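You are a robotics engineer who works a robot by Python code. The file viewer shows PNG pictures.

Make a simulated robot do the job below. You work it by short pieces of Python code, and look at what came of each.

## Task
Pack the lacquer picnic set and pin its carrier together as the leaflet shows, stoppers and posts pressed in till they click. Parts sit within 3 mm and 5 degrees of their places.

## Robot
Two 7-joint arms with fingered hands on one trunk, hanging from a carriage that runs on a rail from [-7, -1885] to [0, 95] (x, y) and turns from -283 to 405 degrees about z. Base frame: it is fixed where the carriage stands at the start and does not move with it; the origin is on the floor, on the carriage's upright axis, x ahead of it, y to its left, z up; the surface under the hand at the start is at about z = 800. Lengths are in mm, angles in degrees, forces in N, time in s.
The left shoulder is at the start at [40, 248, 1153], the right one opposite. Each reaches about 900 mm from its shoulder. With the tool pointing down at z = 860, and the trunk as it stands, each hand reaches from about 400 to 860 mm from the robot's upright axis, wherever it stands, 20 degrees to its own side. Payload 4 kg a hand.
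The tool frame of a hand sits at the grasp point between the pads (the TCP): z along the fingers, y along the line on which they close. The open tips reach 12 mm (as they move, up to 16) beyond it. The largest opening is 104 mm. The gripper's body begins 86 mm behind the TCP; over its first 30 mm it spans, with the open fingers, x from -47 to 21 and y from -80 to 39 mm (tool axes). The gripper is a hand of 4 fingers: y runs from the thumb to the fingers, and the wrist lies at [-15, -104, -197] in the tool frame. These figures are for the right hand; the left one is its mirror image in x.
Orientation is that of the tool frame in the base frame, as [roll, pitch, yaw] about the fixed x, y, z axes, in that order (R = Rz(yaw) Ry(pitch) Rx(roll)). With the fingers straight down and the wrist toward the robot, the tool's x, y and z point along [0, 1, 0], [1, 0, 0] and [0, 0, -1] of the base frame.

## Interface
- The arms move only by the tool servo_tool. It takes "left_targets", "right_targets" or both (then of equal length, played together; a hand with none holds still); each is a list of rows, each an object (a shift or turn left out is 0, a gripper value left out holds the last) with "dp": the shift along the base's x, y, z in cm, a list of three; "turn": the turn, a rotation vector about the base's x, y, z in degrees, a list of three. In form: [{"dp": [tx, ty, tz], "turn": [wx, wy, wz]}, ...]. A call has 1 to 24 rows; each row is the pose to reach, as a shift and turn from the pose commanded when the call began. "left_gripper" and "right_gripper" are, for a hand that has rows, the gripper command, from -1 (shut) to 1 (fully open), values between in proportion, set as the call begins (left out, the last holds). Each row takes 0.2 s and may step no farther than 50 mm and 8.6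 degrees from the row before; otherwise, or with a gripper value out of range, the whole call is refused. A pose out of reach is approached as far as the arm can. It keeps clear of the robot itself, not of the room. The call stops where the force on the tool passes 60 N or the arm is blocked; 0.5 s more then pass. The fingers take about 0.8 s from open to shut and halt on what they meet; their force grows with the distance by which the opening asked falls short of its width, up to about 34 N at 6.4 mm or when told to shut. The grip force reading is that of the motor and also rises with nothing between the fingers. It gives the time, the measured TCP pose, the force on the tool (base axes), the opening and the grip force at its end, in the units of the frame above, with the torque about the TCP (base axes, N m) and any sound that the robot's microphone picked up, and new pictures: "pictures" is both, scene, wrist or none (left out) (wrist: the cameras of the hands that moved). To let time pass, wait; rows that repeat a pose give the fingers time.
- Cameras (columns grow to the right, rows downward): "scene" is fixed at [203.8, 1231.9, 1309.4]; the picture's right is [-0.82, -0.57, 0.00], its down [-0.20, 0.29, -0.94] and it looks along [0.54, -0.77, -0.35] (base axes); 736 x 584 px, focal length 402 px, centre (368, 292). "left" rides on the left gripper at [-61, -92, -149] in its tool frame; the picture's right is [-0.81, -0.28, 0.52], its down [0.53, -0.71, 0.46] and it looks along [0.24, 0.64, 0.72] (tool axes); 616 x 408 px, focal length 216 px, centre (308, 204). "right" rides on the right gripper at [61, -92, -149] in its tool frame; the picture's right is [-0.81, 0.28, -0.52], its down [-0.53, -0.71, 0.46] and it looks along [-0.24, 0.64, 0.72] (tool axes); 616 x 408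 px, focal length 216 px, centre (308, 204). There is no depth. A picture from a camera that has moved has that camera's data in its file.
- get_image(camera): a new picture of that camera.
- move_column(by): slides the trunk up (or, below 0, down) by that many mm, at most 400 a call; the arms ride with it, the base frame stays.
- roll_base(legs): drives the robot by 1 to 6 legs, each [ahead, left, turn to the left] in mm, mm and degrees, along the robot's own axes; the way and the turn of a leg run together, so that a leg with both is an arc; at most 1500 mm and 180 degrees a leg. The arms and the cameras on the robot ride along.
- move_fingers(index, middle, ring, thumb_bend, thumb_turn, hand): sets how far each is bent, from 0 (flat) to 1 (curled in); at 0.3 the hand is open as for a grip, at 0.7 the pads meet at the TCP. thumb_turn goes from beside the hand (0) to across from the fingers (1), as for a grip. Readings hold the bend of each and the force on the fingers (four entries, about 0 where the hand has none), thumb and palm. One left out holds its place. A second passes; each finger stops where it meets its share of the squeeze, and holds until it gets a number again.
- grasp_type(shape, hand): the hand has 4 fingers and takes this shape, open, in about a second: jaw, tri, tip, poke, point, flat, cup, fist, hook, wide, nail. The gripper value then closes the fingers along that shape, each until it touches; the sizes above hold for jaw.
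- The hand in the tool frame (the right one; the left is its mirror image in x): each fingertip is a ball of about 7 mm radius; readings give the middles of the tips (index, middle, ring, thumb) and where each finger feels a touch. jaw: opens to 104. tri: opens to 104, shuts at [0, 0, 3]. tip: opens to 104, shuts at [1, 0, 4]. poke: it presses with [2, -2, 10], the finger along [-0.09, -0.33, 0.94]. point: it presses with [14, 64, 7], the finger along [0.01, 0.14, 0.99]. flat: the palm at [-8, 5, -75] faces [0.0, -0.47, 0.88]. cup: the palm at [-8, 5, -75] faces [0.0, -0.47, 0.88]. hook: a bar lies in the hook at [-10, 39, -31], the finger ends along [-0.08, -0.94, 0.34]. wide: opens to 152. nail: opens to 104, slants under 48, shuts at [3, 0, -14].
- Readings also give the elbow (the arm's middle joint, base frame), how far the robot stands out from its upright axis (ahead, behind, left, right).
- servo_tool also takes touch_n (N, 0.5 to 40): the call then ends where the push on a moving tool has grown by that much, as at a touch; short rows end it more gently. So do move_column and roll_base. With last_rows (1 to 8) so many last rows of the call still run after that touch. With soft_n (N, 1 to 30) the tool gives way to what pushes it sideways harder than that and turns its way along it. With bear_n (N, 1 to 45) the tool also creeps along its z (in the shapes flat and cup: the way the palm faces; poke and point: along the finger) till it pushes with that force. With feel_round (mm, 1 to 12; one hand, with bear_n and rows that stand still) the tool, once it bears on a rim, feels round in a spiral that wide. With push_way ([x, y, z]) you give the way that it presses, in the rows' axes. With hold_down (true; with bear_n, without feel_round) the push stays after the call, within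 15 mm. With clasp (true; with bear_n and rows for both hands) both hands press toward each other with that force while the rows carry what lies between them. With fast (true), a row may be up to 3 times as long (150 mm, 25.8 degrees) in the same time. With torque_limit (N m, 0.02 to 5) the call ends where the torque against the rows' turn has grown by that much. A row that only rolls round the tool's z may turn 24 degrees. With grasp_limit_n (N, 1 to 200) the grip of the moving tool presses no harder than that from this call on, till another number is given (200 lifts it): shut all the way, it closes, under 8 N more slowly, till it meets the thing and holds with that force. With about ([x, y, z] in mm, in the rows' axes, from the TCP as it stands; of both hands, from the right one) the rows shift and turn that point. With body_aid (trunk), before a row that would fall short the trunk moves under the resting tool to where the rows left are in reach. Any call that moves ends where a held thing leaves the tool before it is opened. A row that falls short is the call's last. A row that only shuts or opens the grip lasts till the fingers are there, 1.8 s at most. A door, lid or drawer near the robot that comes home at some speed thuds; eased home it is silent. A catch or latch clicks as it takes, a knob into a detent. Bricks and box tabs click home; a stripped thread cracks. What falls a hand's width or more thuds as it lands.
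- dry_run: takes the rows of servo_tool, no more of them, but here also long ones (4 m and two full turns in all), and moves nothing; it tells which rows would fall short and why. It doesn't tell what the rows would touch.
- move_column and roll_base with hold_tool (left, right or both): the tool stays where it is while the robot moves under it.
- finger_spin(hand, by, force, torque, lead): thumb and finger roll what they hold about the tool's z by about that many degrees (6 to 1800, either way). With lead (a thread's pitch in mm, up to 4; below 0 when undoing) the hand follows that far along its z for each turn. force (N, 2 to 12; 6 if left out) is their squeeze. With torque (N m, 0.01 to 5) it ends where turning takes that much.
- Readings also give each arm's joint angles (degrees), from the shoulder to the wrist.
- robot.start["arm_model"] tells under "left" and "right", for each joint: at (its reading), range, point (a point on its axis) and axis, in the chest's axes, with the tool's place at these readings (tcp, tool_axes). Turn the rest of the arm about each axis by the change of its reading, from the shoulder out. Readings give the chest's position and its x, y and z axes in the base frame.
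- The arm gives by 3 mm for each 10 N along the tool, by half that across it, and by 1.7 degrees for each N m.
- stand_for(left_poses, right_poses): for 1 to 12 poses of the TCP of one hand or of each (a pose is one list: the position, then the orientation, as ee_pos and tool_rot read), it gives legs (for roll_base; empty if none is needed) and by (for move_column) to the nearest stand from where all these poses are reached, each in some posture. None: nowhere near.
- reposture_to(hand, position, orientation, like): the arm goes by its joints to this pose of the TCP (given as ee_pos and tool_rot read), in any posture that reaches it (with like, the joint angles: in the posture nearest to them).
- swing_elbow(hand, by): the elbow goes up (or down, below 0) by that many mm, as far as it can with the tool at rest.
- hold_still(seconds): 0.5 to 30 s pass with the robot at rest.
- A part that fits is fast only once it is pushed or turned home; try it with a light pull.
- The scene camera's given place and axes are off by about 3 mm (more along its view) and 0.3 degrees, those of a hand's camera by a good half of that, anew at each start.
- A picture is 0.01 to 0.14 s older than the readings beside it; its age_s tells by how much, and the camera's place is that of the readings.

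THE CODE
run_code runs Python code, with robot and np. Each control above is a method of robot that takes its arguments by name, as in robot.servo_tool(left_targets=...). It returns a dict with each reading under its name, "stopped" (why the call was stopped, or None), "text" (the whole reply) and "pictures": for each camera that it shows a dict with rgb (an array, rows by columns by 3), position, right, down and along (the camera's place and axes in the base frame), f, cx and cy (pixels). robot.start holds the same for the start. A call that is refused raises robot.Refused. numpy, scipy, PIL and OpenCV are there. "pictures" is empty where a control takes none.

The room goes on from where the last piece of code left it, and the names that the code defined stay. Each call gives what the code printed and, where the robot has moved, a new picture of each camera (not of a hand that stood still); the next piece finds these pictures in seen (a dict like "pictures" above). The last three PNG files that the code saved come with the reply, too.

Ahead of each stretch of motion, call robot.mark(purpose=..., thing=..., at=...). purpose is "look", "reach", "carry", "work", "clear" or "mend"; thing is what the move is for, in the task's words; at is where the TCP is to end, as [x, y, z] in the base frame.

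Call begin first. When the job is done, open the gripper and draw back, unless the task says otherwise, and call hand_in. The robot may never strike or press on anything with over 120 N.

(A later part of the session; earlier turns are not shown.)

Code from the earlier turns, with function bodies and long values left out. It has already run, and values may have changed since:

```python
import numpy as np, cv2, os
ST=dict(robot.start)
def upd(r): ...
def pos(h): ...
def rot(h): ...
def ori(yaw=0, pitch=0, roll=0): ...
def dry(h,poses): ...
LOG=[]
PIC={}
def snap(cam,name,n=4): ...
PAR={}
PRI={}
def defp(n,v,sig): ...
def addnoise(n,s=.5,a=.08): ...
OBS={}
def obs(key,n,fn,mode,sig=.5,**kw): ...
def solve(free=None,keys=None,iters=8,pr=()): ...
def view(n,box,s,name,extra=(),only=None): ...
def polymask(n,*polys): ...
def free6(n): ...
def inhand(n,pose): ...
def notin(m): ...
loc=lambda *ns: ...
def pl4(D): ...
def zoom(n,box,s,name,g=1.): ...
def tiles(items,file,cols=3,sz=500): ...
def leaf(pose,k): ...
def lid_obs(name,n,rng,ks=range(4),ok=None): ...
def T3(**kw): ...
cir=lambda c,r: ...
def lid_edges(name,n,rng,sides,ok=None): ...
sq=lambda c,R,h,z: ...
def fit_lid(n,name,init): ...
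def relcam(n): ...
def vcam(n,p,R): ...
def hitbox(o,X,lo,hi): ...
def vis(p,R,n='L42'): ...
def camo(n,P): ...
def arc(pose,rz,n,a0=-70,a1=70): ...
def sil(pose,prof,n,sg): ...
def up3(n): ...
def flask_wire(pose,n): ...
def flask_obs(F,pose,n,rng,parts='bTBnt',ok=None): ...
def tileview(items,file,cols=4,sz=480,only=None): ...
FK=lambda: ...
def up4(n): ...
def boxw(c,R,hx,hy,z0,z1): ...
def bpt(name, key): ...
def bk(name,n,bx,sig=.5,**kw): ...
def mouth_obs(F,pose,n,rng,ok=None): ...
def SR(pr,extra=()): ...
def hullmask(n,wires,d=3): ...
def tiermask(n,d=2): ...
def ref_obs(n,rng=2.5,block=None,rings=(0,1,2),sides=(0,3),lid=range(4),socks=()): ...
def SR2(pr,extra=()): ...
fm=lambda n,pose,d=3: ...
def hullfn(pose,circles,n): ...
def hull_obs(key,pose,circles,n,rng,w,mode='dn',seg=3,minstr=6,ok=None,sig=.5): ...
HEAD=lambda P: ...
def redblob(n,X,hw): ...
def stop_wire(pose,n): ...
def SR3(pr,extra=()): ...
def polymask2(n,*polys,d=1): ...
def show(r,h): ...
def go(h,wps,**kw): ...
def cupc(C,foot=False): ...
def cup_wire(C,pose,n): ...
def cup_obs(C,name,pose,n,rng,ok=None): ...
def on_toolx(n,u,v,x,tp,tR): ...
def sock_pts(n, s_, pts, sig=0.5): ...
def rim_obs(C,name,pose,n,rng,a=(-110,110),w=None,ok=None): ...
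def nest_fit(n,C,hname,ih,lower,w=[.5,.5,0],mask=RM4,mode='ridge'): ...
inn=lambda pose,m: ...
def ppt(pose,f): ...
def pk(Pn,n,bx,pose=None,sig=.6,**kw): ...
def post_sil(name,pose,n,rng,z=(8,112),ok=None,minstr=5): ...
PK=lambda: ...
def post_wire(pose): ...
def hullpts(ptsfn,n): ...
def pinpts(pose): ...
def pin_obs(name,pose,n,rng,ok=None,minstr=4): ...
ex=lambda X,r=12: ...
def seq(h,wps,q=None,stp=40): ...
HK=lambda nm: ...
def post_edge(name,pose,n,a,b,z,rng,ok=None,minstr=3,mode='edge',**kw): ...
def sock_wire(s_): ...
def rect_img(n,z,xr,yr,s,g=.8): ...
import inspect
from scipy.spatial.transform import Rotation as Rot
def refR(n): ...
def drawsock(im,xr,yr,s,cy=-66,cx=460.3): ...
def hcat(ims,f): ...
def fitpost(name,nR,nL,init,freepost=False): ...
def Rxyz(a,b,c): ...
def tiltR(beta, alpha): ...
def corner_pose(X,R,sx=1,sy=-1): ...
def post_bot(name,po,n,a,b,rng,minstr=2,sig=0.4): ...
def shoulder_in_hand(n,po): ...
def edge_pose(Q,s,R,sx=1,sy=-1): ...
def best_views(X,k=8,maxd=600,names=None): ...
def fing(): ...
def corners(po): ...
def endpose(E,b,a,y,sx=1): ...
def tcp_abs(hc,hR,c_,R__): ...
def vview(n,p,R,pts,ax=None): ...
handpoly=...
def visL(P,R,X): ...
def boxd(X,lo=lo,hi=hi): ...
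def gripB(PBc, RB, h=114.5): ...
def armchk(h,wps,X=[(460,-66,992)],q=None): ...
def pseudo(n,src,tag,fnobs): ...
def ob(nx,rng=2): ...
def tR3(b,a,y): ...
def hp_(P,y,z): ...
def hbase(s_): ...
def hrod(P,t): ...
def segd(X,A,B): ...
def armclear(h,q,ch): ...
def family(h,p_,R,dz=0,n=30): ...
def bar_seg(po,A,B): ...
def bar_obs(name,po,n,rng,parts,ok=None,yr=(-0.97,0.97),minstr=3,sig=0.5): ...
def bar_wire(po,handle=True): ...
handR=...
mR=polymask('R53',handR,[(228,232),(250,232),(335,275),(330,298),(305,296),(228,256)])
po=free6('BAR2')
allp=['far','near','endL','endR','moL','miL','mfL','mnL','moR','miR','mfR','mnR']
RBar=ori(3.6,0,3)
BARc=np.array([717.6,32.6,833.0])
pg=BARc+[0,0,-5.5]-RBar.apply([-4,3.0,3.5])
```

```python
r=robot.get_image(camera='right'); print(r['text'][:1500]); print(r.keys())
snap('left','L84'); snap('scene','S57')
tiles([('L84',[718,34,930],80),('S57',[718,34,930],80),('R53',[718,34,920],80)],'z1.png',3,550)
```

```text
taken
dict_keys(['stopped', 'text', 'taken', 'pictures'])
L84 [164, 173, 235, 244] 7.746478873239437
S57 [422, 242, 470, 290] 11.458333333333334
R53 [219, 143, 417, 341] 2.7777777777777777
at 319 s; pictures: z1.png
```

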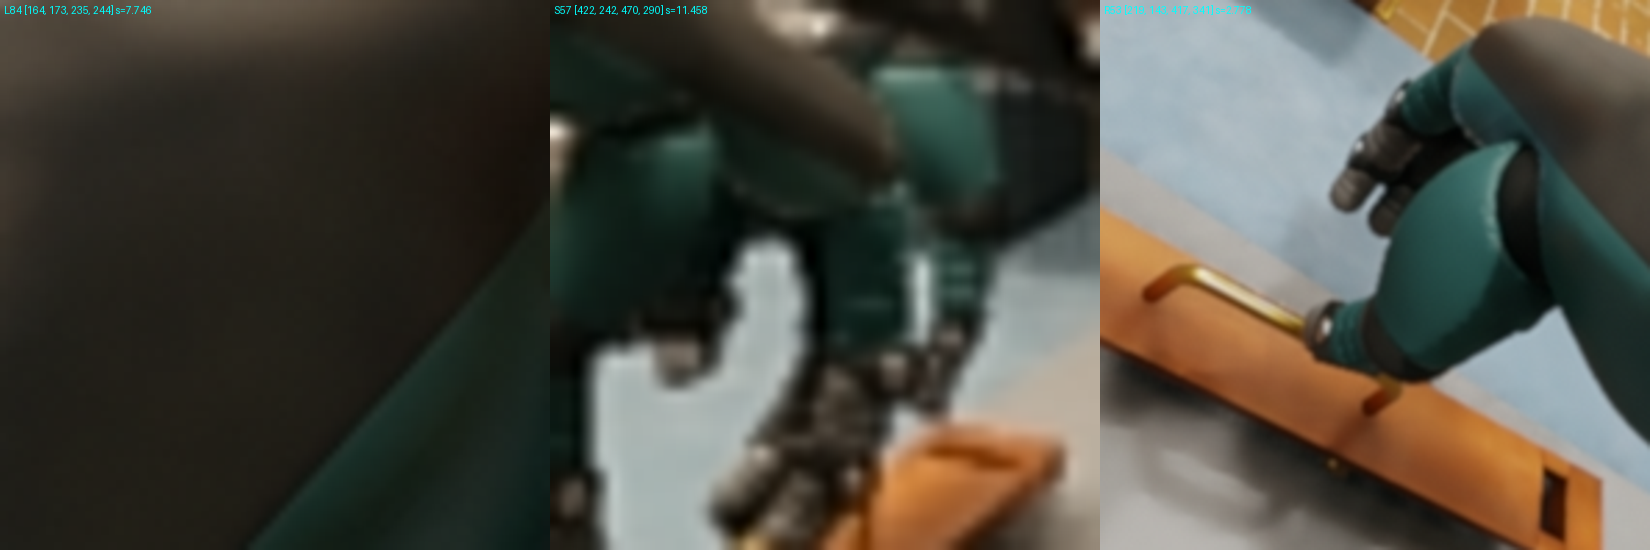

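```python
r=upd(robot.hold_still(seconds=0.5)); fing()
```

```text
stopped None
   right_ee_pos [718.7, 37.2, 904.3]
   right_mean force [0.11, 0.18, -0.36]
   right_bend [0.47, 0.47, 0.89, 0.49, 1.0]
   right_finger forces [0.0, 0.0, 0.0, 0.0, 0.0, 0.0]
   right_fingertips [[5.8, 37.2, 4.1], [-11.3, 37.1, 3.6], [-26.7, -4.0, -45.2], [-5.7, -33.8, 2.0]]
   right_touch [[7.1, 15.3, 6.1], [-10.7, 14.0, 7.6], None, [-1.0, 2.2, 3.4]]
   right_gripper_width 57.3
   right_grip_force 0.0
at 320 s; pictures: scene
```

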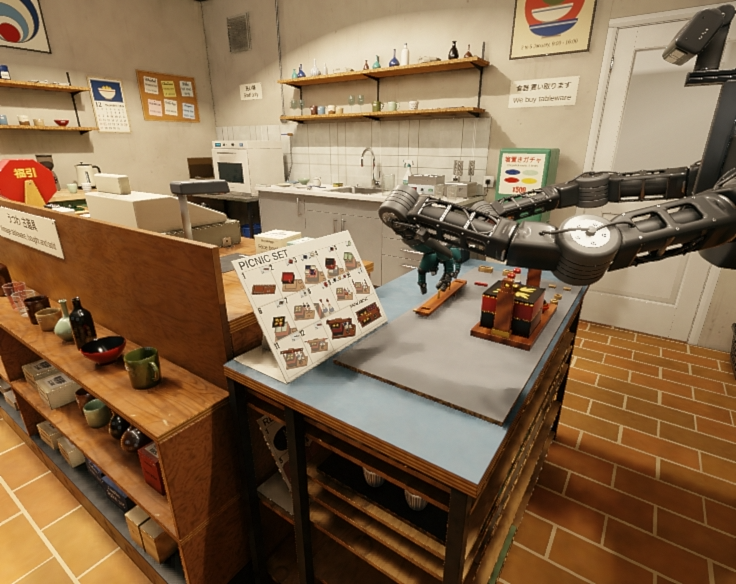

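```python
r=go('right',[(np.array([pg[0]+1.5,pg[1],895.]),RBar)],step=3,ease=False,grasp_limit_n=40); fing()
```

```text
right pos [715.9  37.7 895. ] rot [2.9 0.1 3.6] F [0.1, 0.3, 0.1] T [-0.04, -0.02, 0.0] w 57.2 ff [0.0, 0.0, 0.0, 0.0, 0.0, 0.1] stop None t 320.9
   stopped None
   right_ee_pos [715.9, 37.7, 895.0]
   right_mean force [0.11, 0.18, -0.36]
   right_bend [0.47, 0.47, 0.7, 0.5, 1.0]
   right_finger forces [0.0, 0.0, 0.0, 0.0, 0.0, 0.1]
   right_fingertips [[5.8, 37.2, 4.1], [-11.3, 37.1, 3.6], [-26.4, 19.3, -14.8], [-5.7, -33.8, 2.0]]
   right_touch [[7.1, 15.3, 6.1], [-10.7, 14.0, 7.6], None, [-1.0, 2.2, 3.4]]
   right_gripper_width 57.2
   right_grip_force 0.1
at 321 s; pictures: scene, right
```

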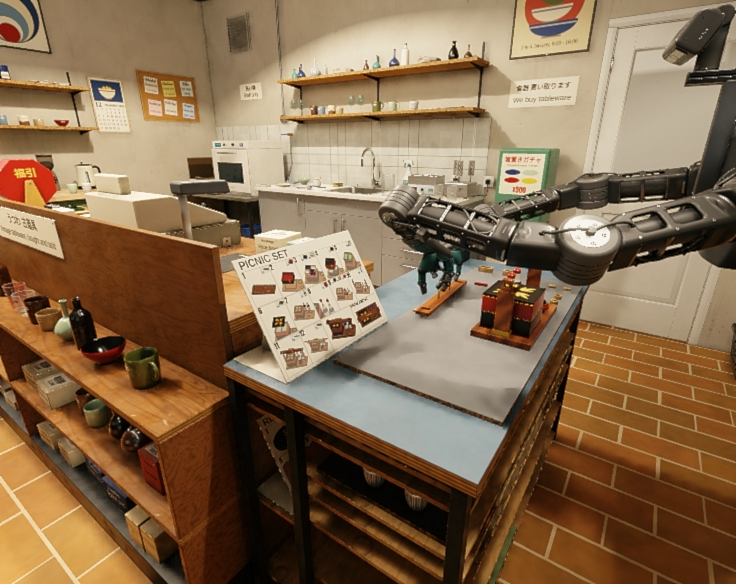

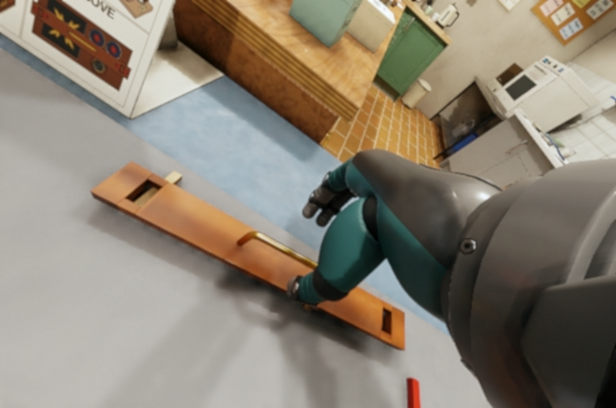

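```python
r=go('right',[(np.array([pg[0]+0.5,pg[1],847.]),RBar)],step=9,ease=False); fing()
q=np.array(ST['right_joint angles']); ch=np.array(ST['chest position'])
print(ST['right_elbow'],q,ch,armclear('right',q,ch))
snap('right','R54')
handR=[(278,285),(295,262),(298,200),(345,160),(360,145),(420,150),(616,150),(616,408),(480,408),(440,325),(385,268),(345,308),(295,312)]
polymask('R54',handR)
defp('BAR3',PAR['BAR2'],[3,3,2,1.5,1.5,2]); po=free6('BAR3')
for rng in (3,2,1.5):
    bar_obs('BAR3',po,'R54',rng,allp)
    solve(free=loc('BAR3'),keys=HK('BAR3')); print(PAR['BAR3'].round(2))
hc,hR=inhand('R54',po); print(hc,hR.as_euler('xyz',degrees=True))
view('R54',(0,100,480,408),3,'z1.png',bar_wire(po),only='BAR3')
```

```text
right pos [713.2  34.9 846.1] rot [3.1 0.1 3.6] F [0.1, -0.1, -0.7] T [-0.02, -0.01, 0.02] w 57.3 ff [0.0, 0.1, 0.1, 0.0, 0.1, 0.0] stop None t 322.5
   stopped None
   right_ee_pos [713.2, 34.9, 846.1]
   right_mean force [0.11, 0.18, -0.36]
   right_bend [0.47, 0.47, 0.47, 0.49, 1.0]
   right_finger forces [0.0, 0.1, 0.1, 0.0, 0.1, 0.0]
   right_fingertips [[5.8, 37.2, 4.1], [-11.3, 37.1, 3.6], [-27.7, 38.1, 0.1], [-6.6, -35.0, 1.3]]
   right_touch [[7.1, 15.3, 6.1], [-10.7, 14.0, 7.6], None, [-1.0, 2.2, 3.4]]
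   right_gripper_width 57.3
   right_grip_force 0.0
[357.5, -216.6, 1145.6] [  79.    -0.3 -103.8   44.8   60.6  -46.5   60.1] [  -0.9   -0.  1215.6] [ 62. 225.]
bad [('BAR3mnL', 'R54', -0.94, 0.95)]
[718.6  33.  833.5   0.1  -1.1   3.6]
bad [('BAR3mnL', 'R54', -0.94, 0.95)]
[718.7  33.  833.4   0.1  -1.1   3.6]
bad [('BAR3mnL', 'R54', -0.94, 0.96)]
[718.7  33.  833.4   0.1  -1.1   3.6]
[-2.9  5.3 12.5] [176.9   1.1  89.9]
at 322 s; pictures: scene, right, z1.png
```

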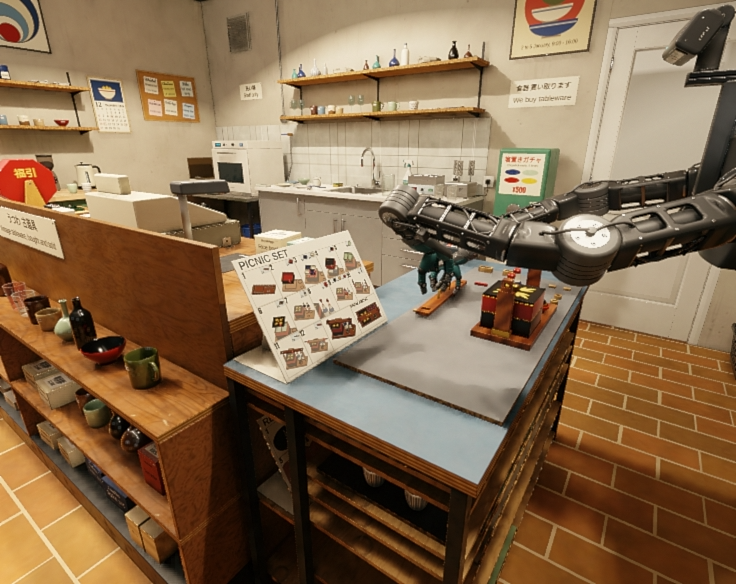

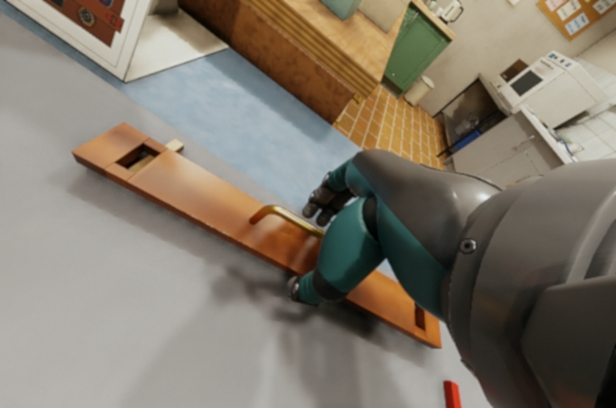

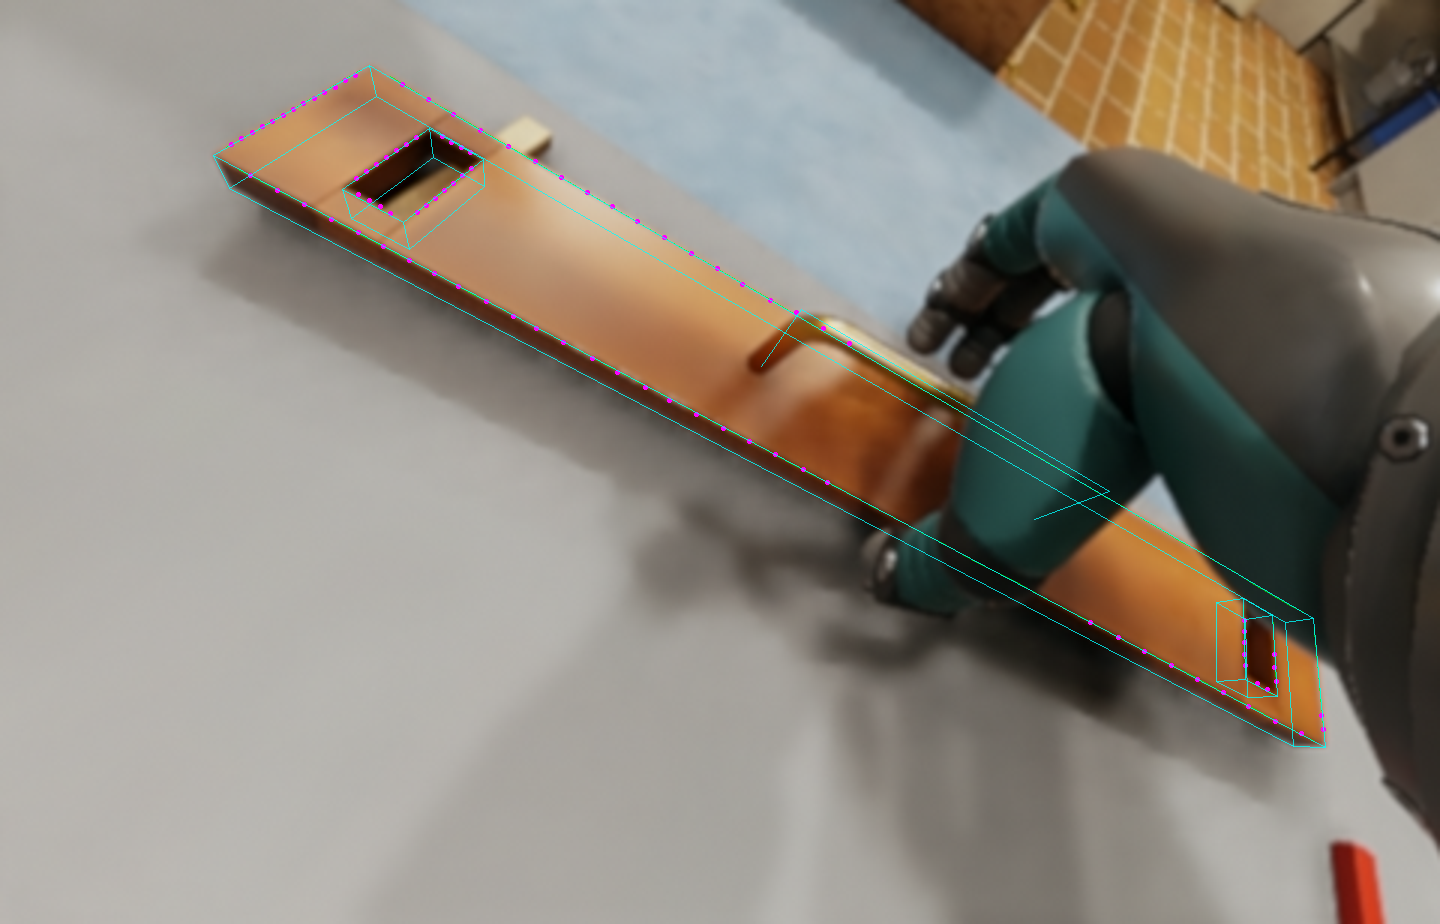

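```python
p0=pos('right').copy(); R0_=rot('right')
d=R0_.apply(hc-np.array([-6,1.5,-3.0])); print(d)
r=go('right',[(p0+[d[0],d[1],-3],R0_),(p0+d,R0_)],step=6,blend=2,hold=1)
snap('right','R55'); polymask('R55',handR)
defp('BAR4',PAR['BAR3'],[3,3,2,1.5,1.5,2]); po=free6('BAR4')
for rng in (3,1.5):
    bar_obs('BAR4',po,'R55',rng,allp)
    solve(free=loc('BAR4'),keys=HK('BAR4'))
hc,hR=inhand('R55',po); print(PAR['BAR4'].round(2),hc,hR.as_euler('xyz',degrees=True))
off=hc[1]
fb=0.47+(37.2-(off+21.6+7)+2.0)/135; tb=0.49+((off-21.6-7)+35+3.0)/117
print(fb,tb)
assert abs(hc[2]+3)<2 and abs(off-1.5)<3
r=upd(robot.move_fingers(hand='right',index=round(fb,3),middle=round(fb,3),ring=round(fb+0.005,3),thumb_bend=round(tb,3))); fing()
snap('right','R56')
view('R56',(0,100,480,408),3,'z1.png',bar_wire(po),only='xx')
```

```text
[  3.6   4.1 -15.3]
right pos [718.   39.3 830.8] rot [3.  0.2 3.6] F [0.4, -0.2, 0.2] T [-0.02, 0.02, 0.0] w 57.3 ff [0.1, 0.0, 0.0, 0.1, 0.0, 0.0] stop None t 323.8
bad [('BAR4mnL', 'R55', -0.91, 1.0)]
bad [('BAR4mnL', 'R55', -1.05, 1.06)]
[717.5  33.4 835.9  -0.4  -0.6   3.3] [-5.6 -0.8 -5.4] [176.6   0.6  90.3]
0.5548048100110301 0.56308846708129
Traceback (most recent call last):
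  File "code223", line 14, in <module>
    assert abs(hc[2]+3)<2 and abs(off-1.5)<3
           ^^^^^^^^^^^^^^^^^^^^^^^^^^^^^^^^^
AssertionError
at 324 s; pictures: scene, right
```

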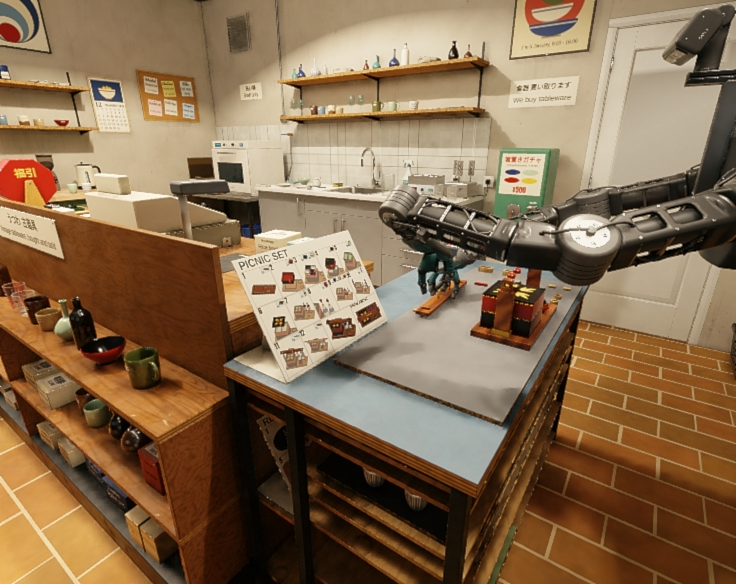

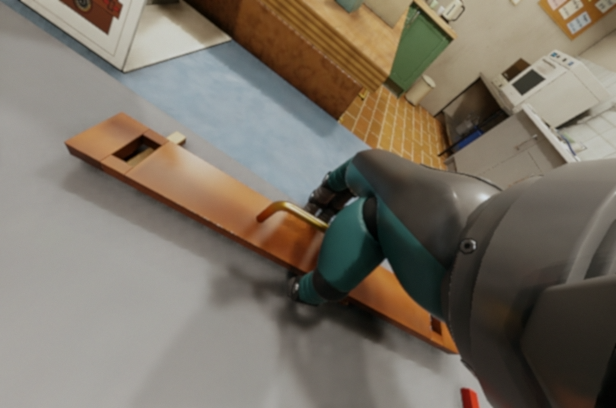

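```python
defp('BAR4',PAR['BAR3'],[2,2,1.0,0.08,0.3,0.1]); po=free6('BAR4')
for rng in (3,1.5):
    bar_obs('BAR4',po,'R55',rng,['far','near','endL','moL','miL','mfL','mnL'],yr=(-0.97,0.97))
    solve(free=loc('BAR4'),keys=[k for k in HK('BAR4') if not k[0].endswith('R')])
hc,hR=inhand('R55',po); print(PAR['BAR4'].round(2),hc,hR.as_euler('xyz',degrees=True))
view('R55',(40,100,480,380),3.5,'z1.png',bar_wire(po),only='BAR4')
```

```text
bad [('BAR4mnL', 'R55', -0.93, 1.01)]
bad [('BAR4mnL', 'R55', -1.03, 1.05)]
[718.5  33.7 834.1   0.1  -1.    3.5] [-5.4  0.1 -3.6] [177.    1.1  90. ]
at 324 s; pictures: z1.png
```

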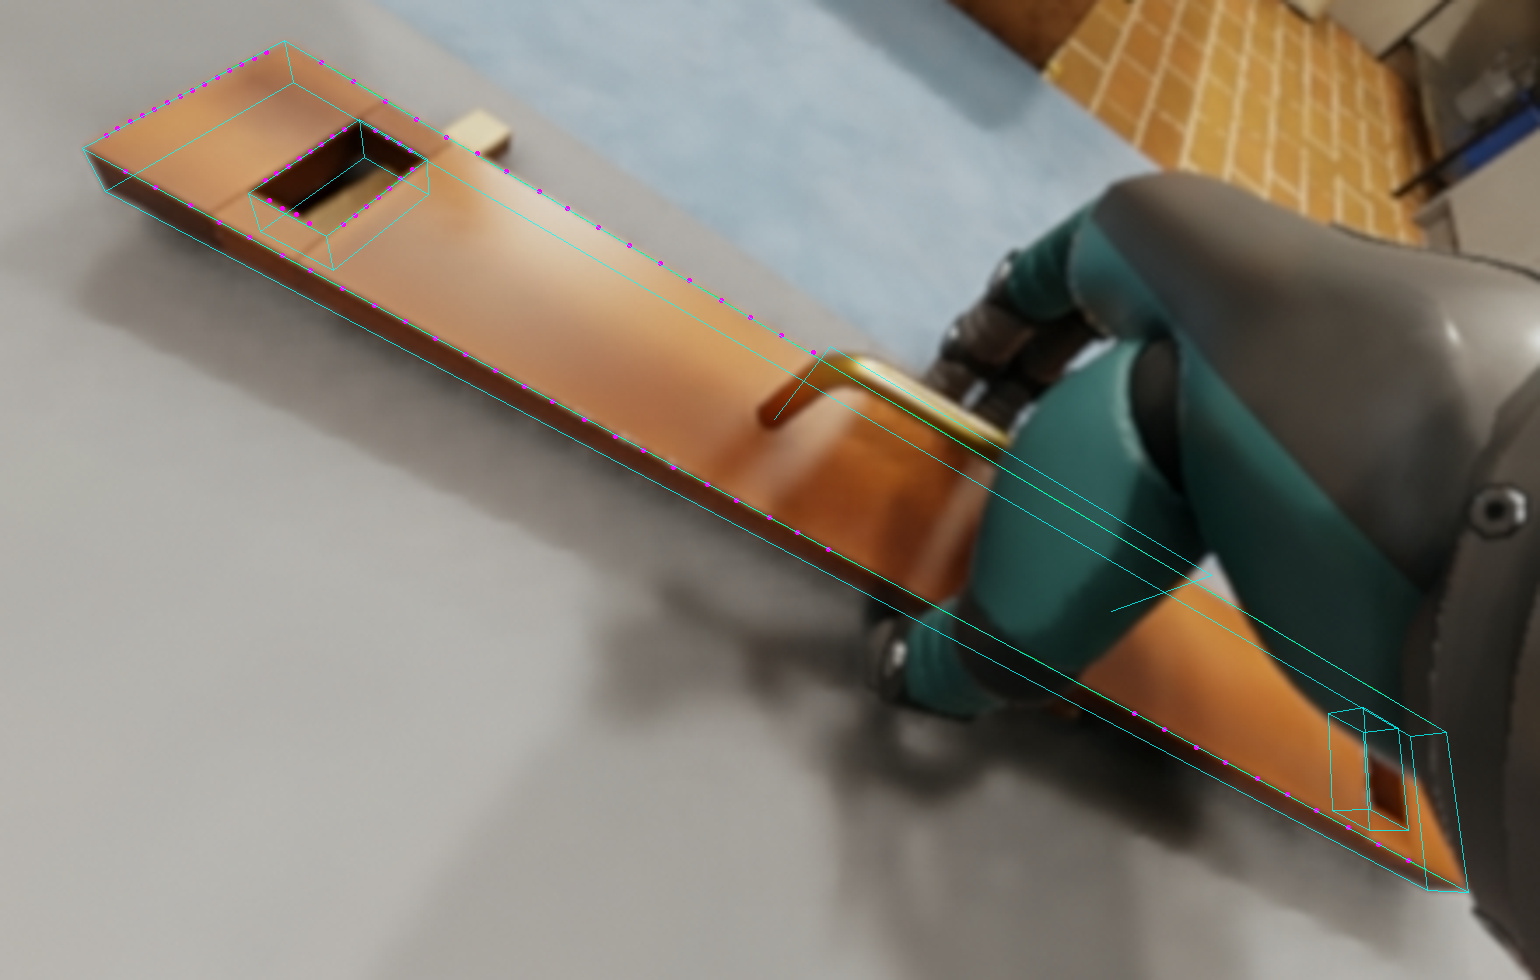

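```python
r=upd(robot.move_fingers(hand='right',index=0.546,middle=0.546,ring=0.553,thumb_bend=0.576)); fing()
snap('right','R56')
view('R56',(40,100,480,380),3.5,'z1.png',bar_wire(po),only='xx')
```

```text
stopped None
   right_ee_pos [718.5, 39.0, 832.6]
   right_mean force [-0.17, -0.25, 0.23]
   right_bend [0.52, 0.54, 0.56, 0.58, 1.0]
   right_finger forces [4.8, 2.6, 2.3, 0.0, 9.5, 0.0]
   right_fingertips [[6.6, 30.6, 5.0], [-12.0, 27.6, 5.3], [-27.8, 26.1, -0.1], [0.2, -26.8, 2.7]]
   right_touch [[7.3, 24.9, 5.3], [-11.1, 23.3, 5.0], [-27.6, 21.1, 0.3], [1.4, -20.2, 2.8]]
   right_gripper_width 40.1
   right_grip_force 9.3
at 325 s; pictures: scene, right, z1.png
```

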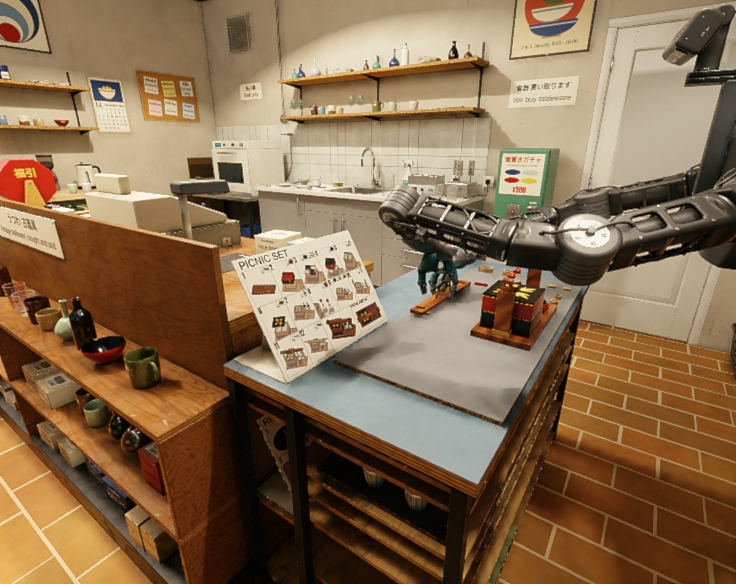

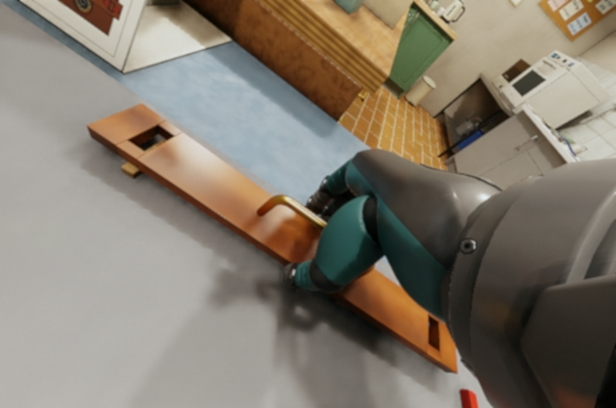

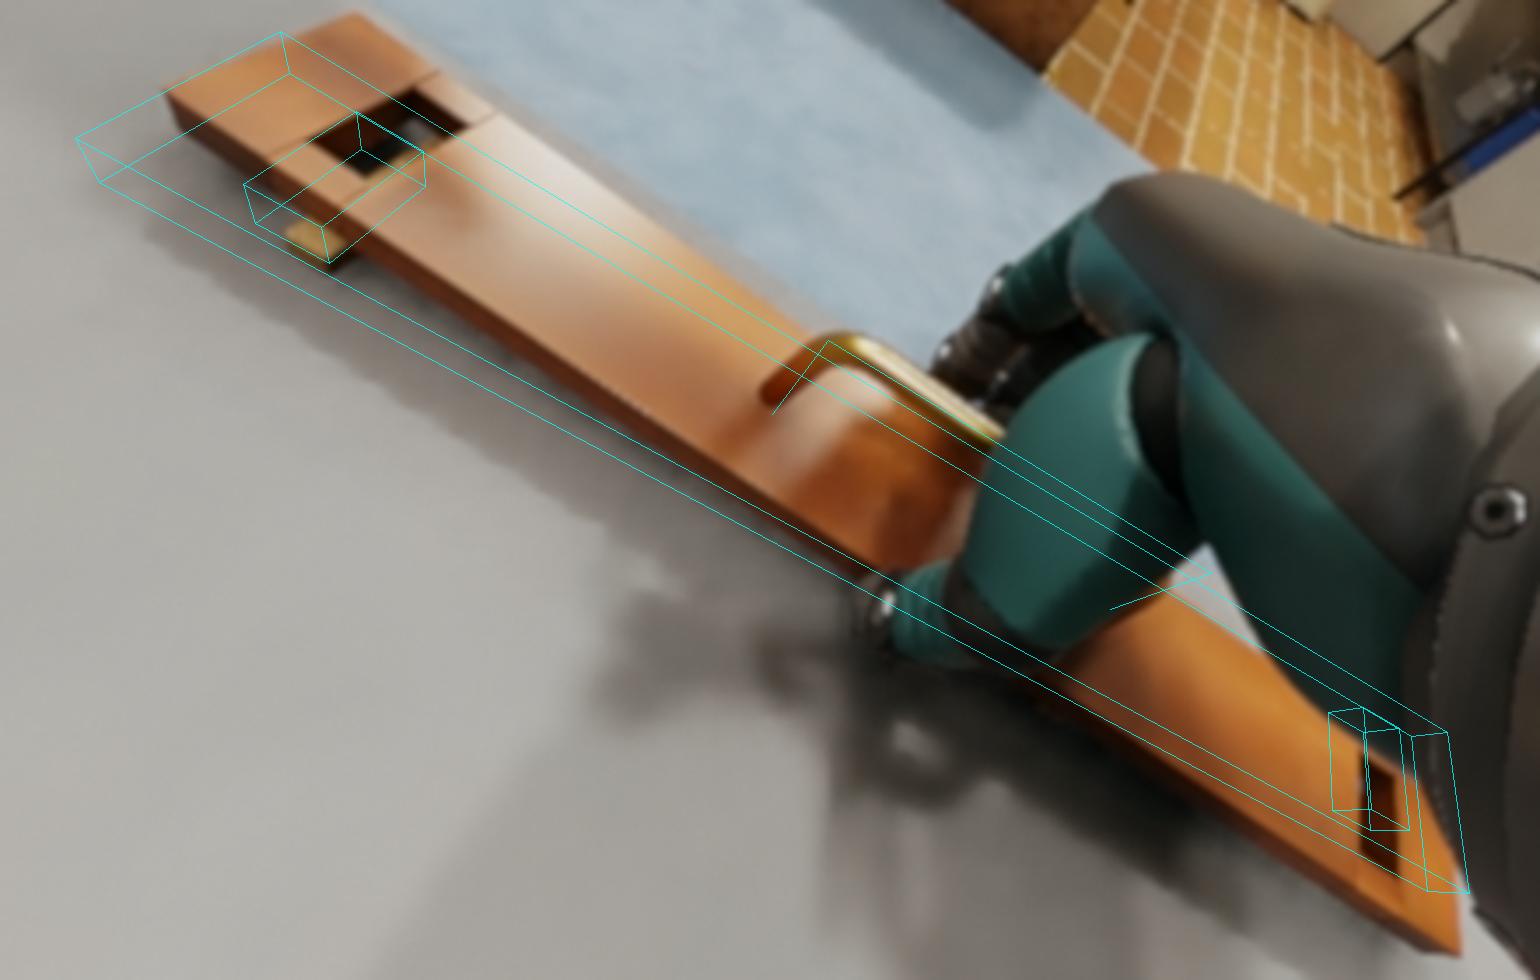

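```python
p0=pos('right').copy(); R0_=rot('right')
RC=Rot.from_euler('z',3.5,degrees=True)*R0_
wps=[(p0+[0,0,70],R0_),(np.array([650,58,1000.]),RC),(np.array([540,80,1024.]),RC)]
print(dry('right',wps+[(np.array([460,90,1020.]),RC),(np.array([460,90,966.]),RC)]))
robot.mark(purpose="carry",thing="top bar",at=[540,80,1024])
r=go('right',wps,step=28,blend=40); fing()
q=np.array(ST['right_joint angles']); ch=np.array(ST['chest position'])
print(ST['right_elbow'],q,ch,armclear('right',q,ch))
snap('right','R57'); snap('left','L85'); snap('scene','S58')
zoom('R57',(0,80,500,408),3,'z1.png',0.9)
zoom('L85',(120,0,400,220),5,'z2.png',0.9)
```

```text
every row is in reach
right fingertips at the last pose, as now bent (base frame): [[488.0, 100.0, 960.0], [489.0, 82.0, 959.0], [489.0, 66.0, 963.0], [433.0, 88.0, 962.0]]
right pos [716.6  41.4 881.4] rot [3.  0.1 3.7] F [1.1, -0.2, -0.4] T [0.01, -0.01, 0.01] w 37.9 ff [0.0, 0.1, 0.1, 0.1, 0.0, 0.0] stop stopped in row 4 (right hand): the held thing left the tool; the commanded pose is now the measured one t 326.1
   stopped stopped in row 4 (right hand): the held thing left the tool; the commanded pose is now the measured one
   right_ee_pos [716.6, 41.4, 881.4]
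   right_mean force [-0.17, -0.25, 0.23]
   right_bend [0.54, 0.54, 0.55, 0.56, 1.0]
   right_finger forces [0.0, 0.1, 0.1, 0.1, 0.0, 0.0]
   right_fingertips [[5.7, 27.4, 3.8], [-10.6, 27.5, 3.5], [-27.2, 27.7, 0.0], [0.8, -25.2, 3.1]]
   right_touch [[7.3, 24.9, 5.3], [-11.1, 23.3, 5.0], [-27.6, 21.1, 0.3], [1.4, -20.2, 2.8]]
   right_gripper_width 37.9
   right_grip_force 0.0
[359.0, -221.9, 1147.3] [ 78.2   0.9 -94.   47.1  55.1 -52.5  57. ] [  -0.7    0.5 1216.6] [ 82. 231.]
at 326 s; pictures: scene, right, z1.png, z2.png
```

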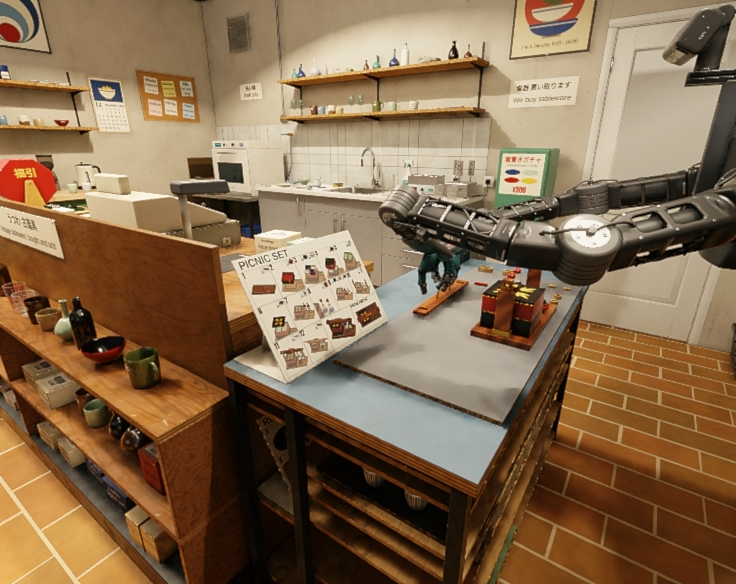

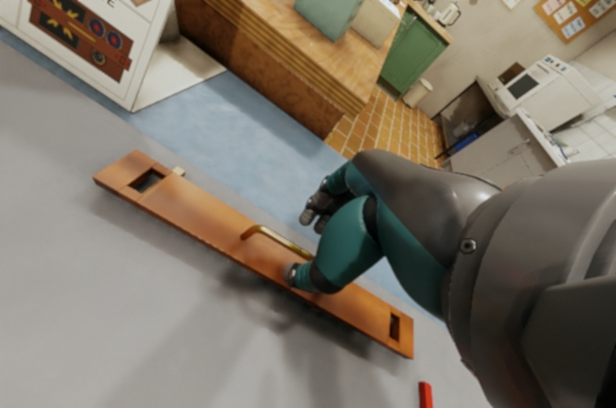

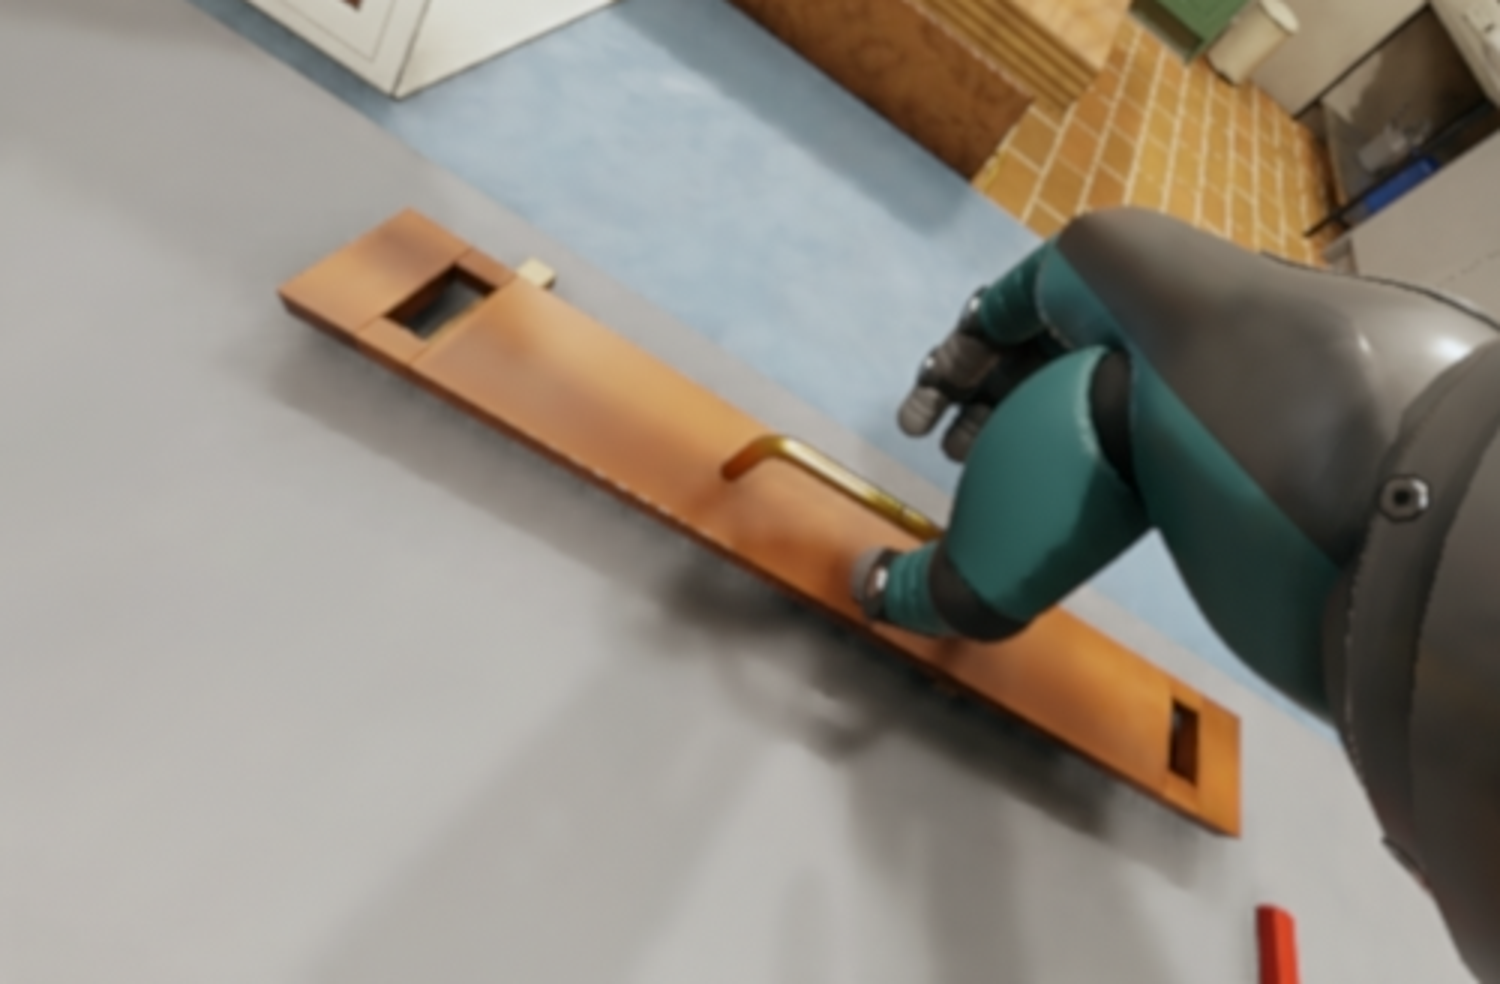

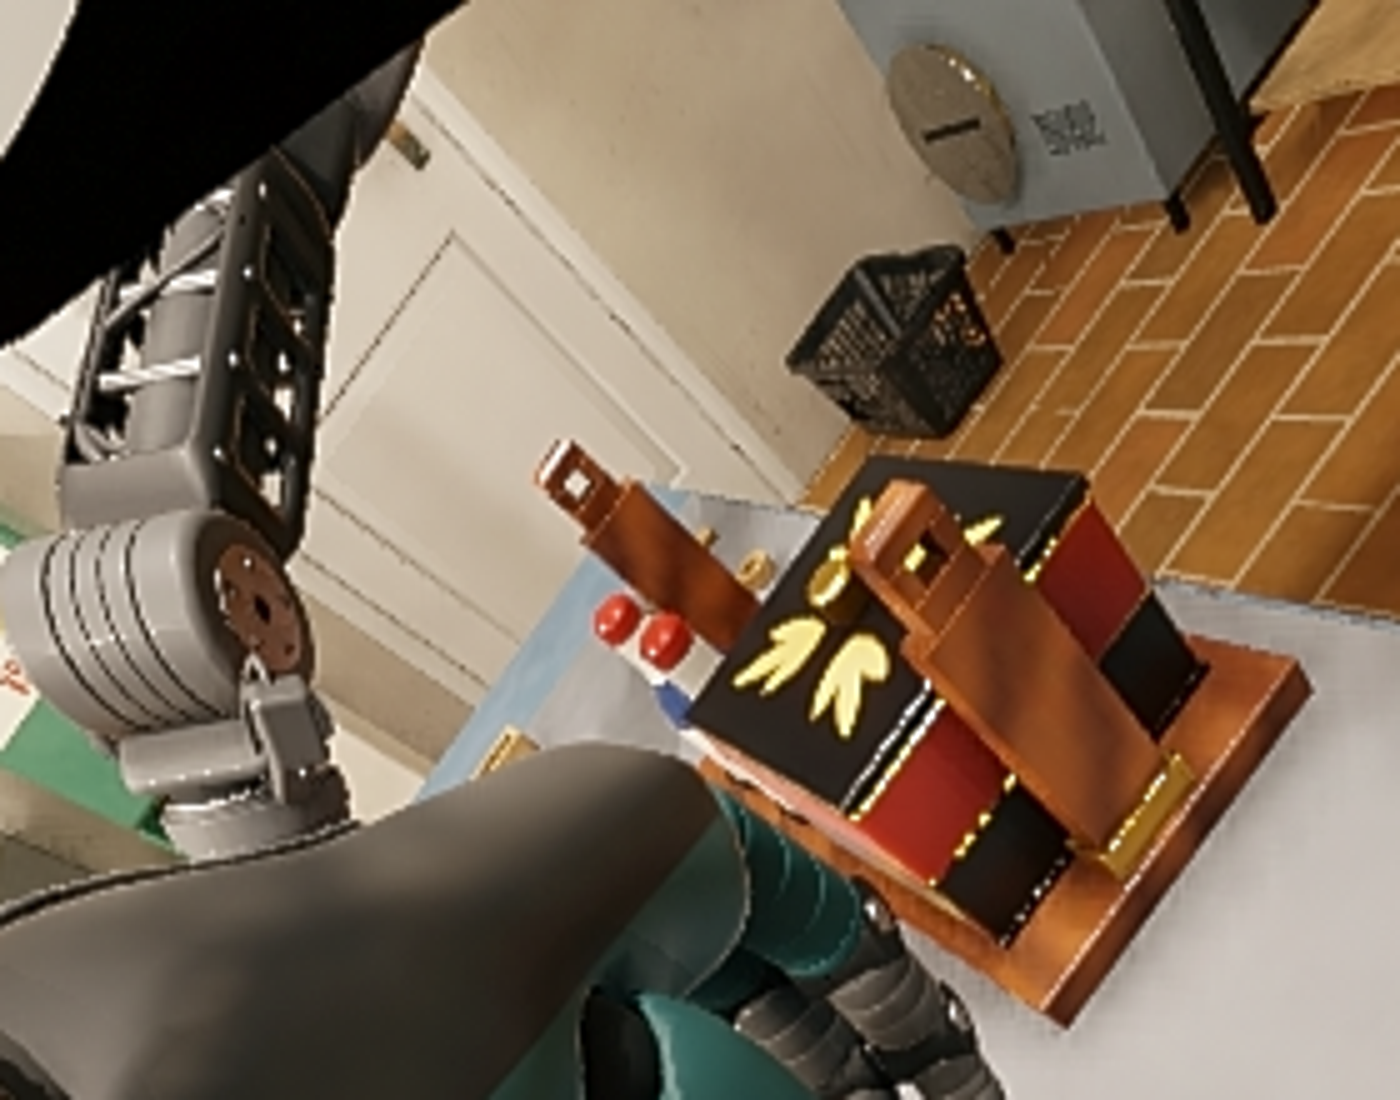

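```python
print([ (r.get('heard'),r['clock']) for r in LOG[-3:]])
print(PRI['bar'],[k for k in OBS if k[0].startswith('BAR') and not k[0][3:4].isdigit()])
bar0=PAR['bar'].copy()
defp('BAR5',PAR['BAR'],[3,3,3,1.5,1.5,2]); po=free6('BAR5')
views={'R53':allp,'R54':allp,'R45':['far','near','endL','endR','moR','miR','mnR','mfR'],'R46':['far','near','endL','endR','moR','miR','mnR','mfR'],'R48':['far','near','endL','moL','miL','mfL','mnL'],'L74':['far','near','endL','moL','miL','mfL','mnL']}
polymask('L74',[tuple(p_) for p_ in handpoly]+[])
polymask('R48',[(278,285),(295,262),(298,200),(345,160),(360,145),(420,150),(616,150),(616,408),(480,408),(440,325),(385,268),(345,290),(295,290)])
for n in views:
    if 'n_'+n not in PAR: addnoise(n)
for rng in (3,2,1.5):
    for n,ps in views.items(): bar_obs('BAR5',po,n,rng,ps,yr=((0.4,0.97) if n in('R48','L74') else (-0.97,0.97)))
    solve(free=loc('BAR5','n_R53','n_R54','n_R45','n_R46','n_R48'),keys=HK('BAR5')); print(PAR['BAR5'].round(2))
PRI['bar']=(bar0.copy(),np.array([1,1,0.3,1,1,0.01]))
solve(free=loc('BAR5','bar','n_R53','n_R54','n_R45','n_R46','n_R48'),keys=HK('BAR5')); print(PAR['BAR5'].round(2),PAR['bar'].round(2))
for n in views: print(n,PAR['n_'+n].round(2))
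tileview([('L74',[708,185,830],45,bar_wire(po)),('R48',[708,185,830],45,bar_wire(po)),('R46',[727,-110,830],45,bar_wire(po)),('L74',[708,185,830],45,[])],'z2.png',2,750,only='BAR5')
```

```text
[(None, 322.5), (None, 323.8), (None, 326.1)]
(array([ 22. , 179. , 149.5,  14.3,   7.7,  12. ]), array([1., 3., 1., 1., 1., 1.])) [('BARcRf', 'R2'), ('BARcRn', 'R2'), ('BARiRf', 'R2'), ('BARoRf', 'R2'), ('BARiRn', 'R2'), ('BARoRn', 'R2'), ('BARcRf', 'R1'), ('BARcRn', 'R1'), ('BARiRf', 'R1'), ('BARoRf', 'R1'), ('BARiRn', 'R1'), ('BARoRn', 'R1'), ('BARcLn', 'L44'), ('BARcLf', 'L44'), ('BARiLn', 'L44'), ('BARiLf', 'L44'), ('BARoLn', 'L44'), ('BARoLf', 'L44'), ('BARcLn', 'L43'), ('BARcLf', 'L43'), ('BARiLn', 'L43'), ('BARiLf', 'L43'), ('BARoLn', 'L43'), ('BARoLf', 'L43'), ('BARcRf', 'R6'), ('BARcRn', 'R6'), ('BARiRf', 'R6'), ('BARoRf', 'R6'), ('BARiRn', 'R6'), ('BARoRn', 'R6'), ('BARcRf', 'R14'), ('BARcRn', 'R14'), ('BARcRf', 'R19'), ('BARcRn', 'R19'), ('BARcRf', 'R24'), ('BARcRn', 'R24'), ('BARiRn', 'R24'), ('BARiRf', 'R24'), ('BARoRn', 'R24'), ('BARoRf', 'R24'), ('BARcLn', 'R24'), ('BARcLf', 'R24')]
bad [('BAR5mnL', 'R53', -0.97, 0.97), ('BAR5mnR', 'R53', -0.92, 0.93), ('BAR5mnL', 'R54', -0.95, 0.96), ('BAR5mnR', 'R54', -0.83, 0.84), ('BAR5near', 'R45', 0.49, 1.03), ('BAR5mnL', 'R48', -1.53, 1.68), ('BAR5endL', 'L74', 0.4, 0.84)]
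[718.   33.5 832.9   0.   -1.3   3.5]
bad [('BAR5mnL', 'R53', -0.73, 0.82), ('BAR5mnL', 'R54', -0.93, 0.94), ('BAR5mnL', 'R48', -0.82, 0.82), ('BAR5endL', 'L74', 0.4, 0.86)]
[718.   33.5 832.9   0.1  -1.3   3.5]
bad [('BAR5mnL', 'R53', -0.74, 0.83), ('BAR5mnL', 'R54', -0.93, 0.94)]
[717.9  33.5 832.9   0.1  -1.3   3.5]
bad []
[718.1  33.1 832.5  -0.   -0.1   3.5] [ 22.  180.  150.2  13.5   7.5  12. ]
R53 [ 0.3  0.5 -0.2  0.  -0.  -0. ]
R54 [-0.9 -0.1 -0.4  0.   0.  -0.1]
R45 [ 0.1  0.   0.  -0.  -0.  -0. ]
R46 [ 0.4  0.1  0.6  0.1 -0.  -0. ]
R48 [ 0.6 -0.6  0.2 -0.1 -0.1 -0. ]
L74 [-0.1  1.5 -0.9  0.1 -0.1 -0.1]
at 326 s; pictures: z2.png
```

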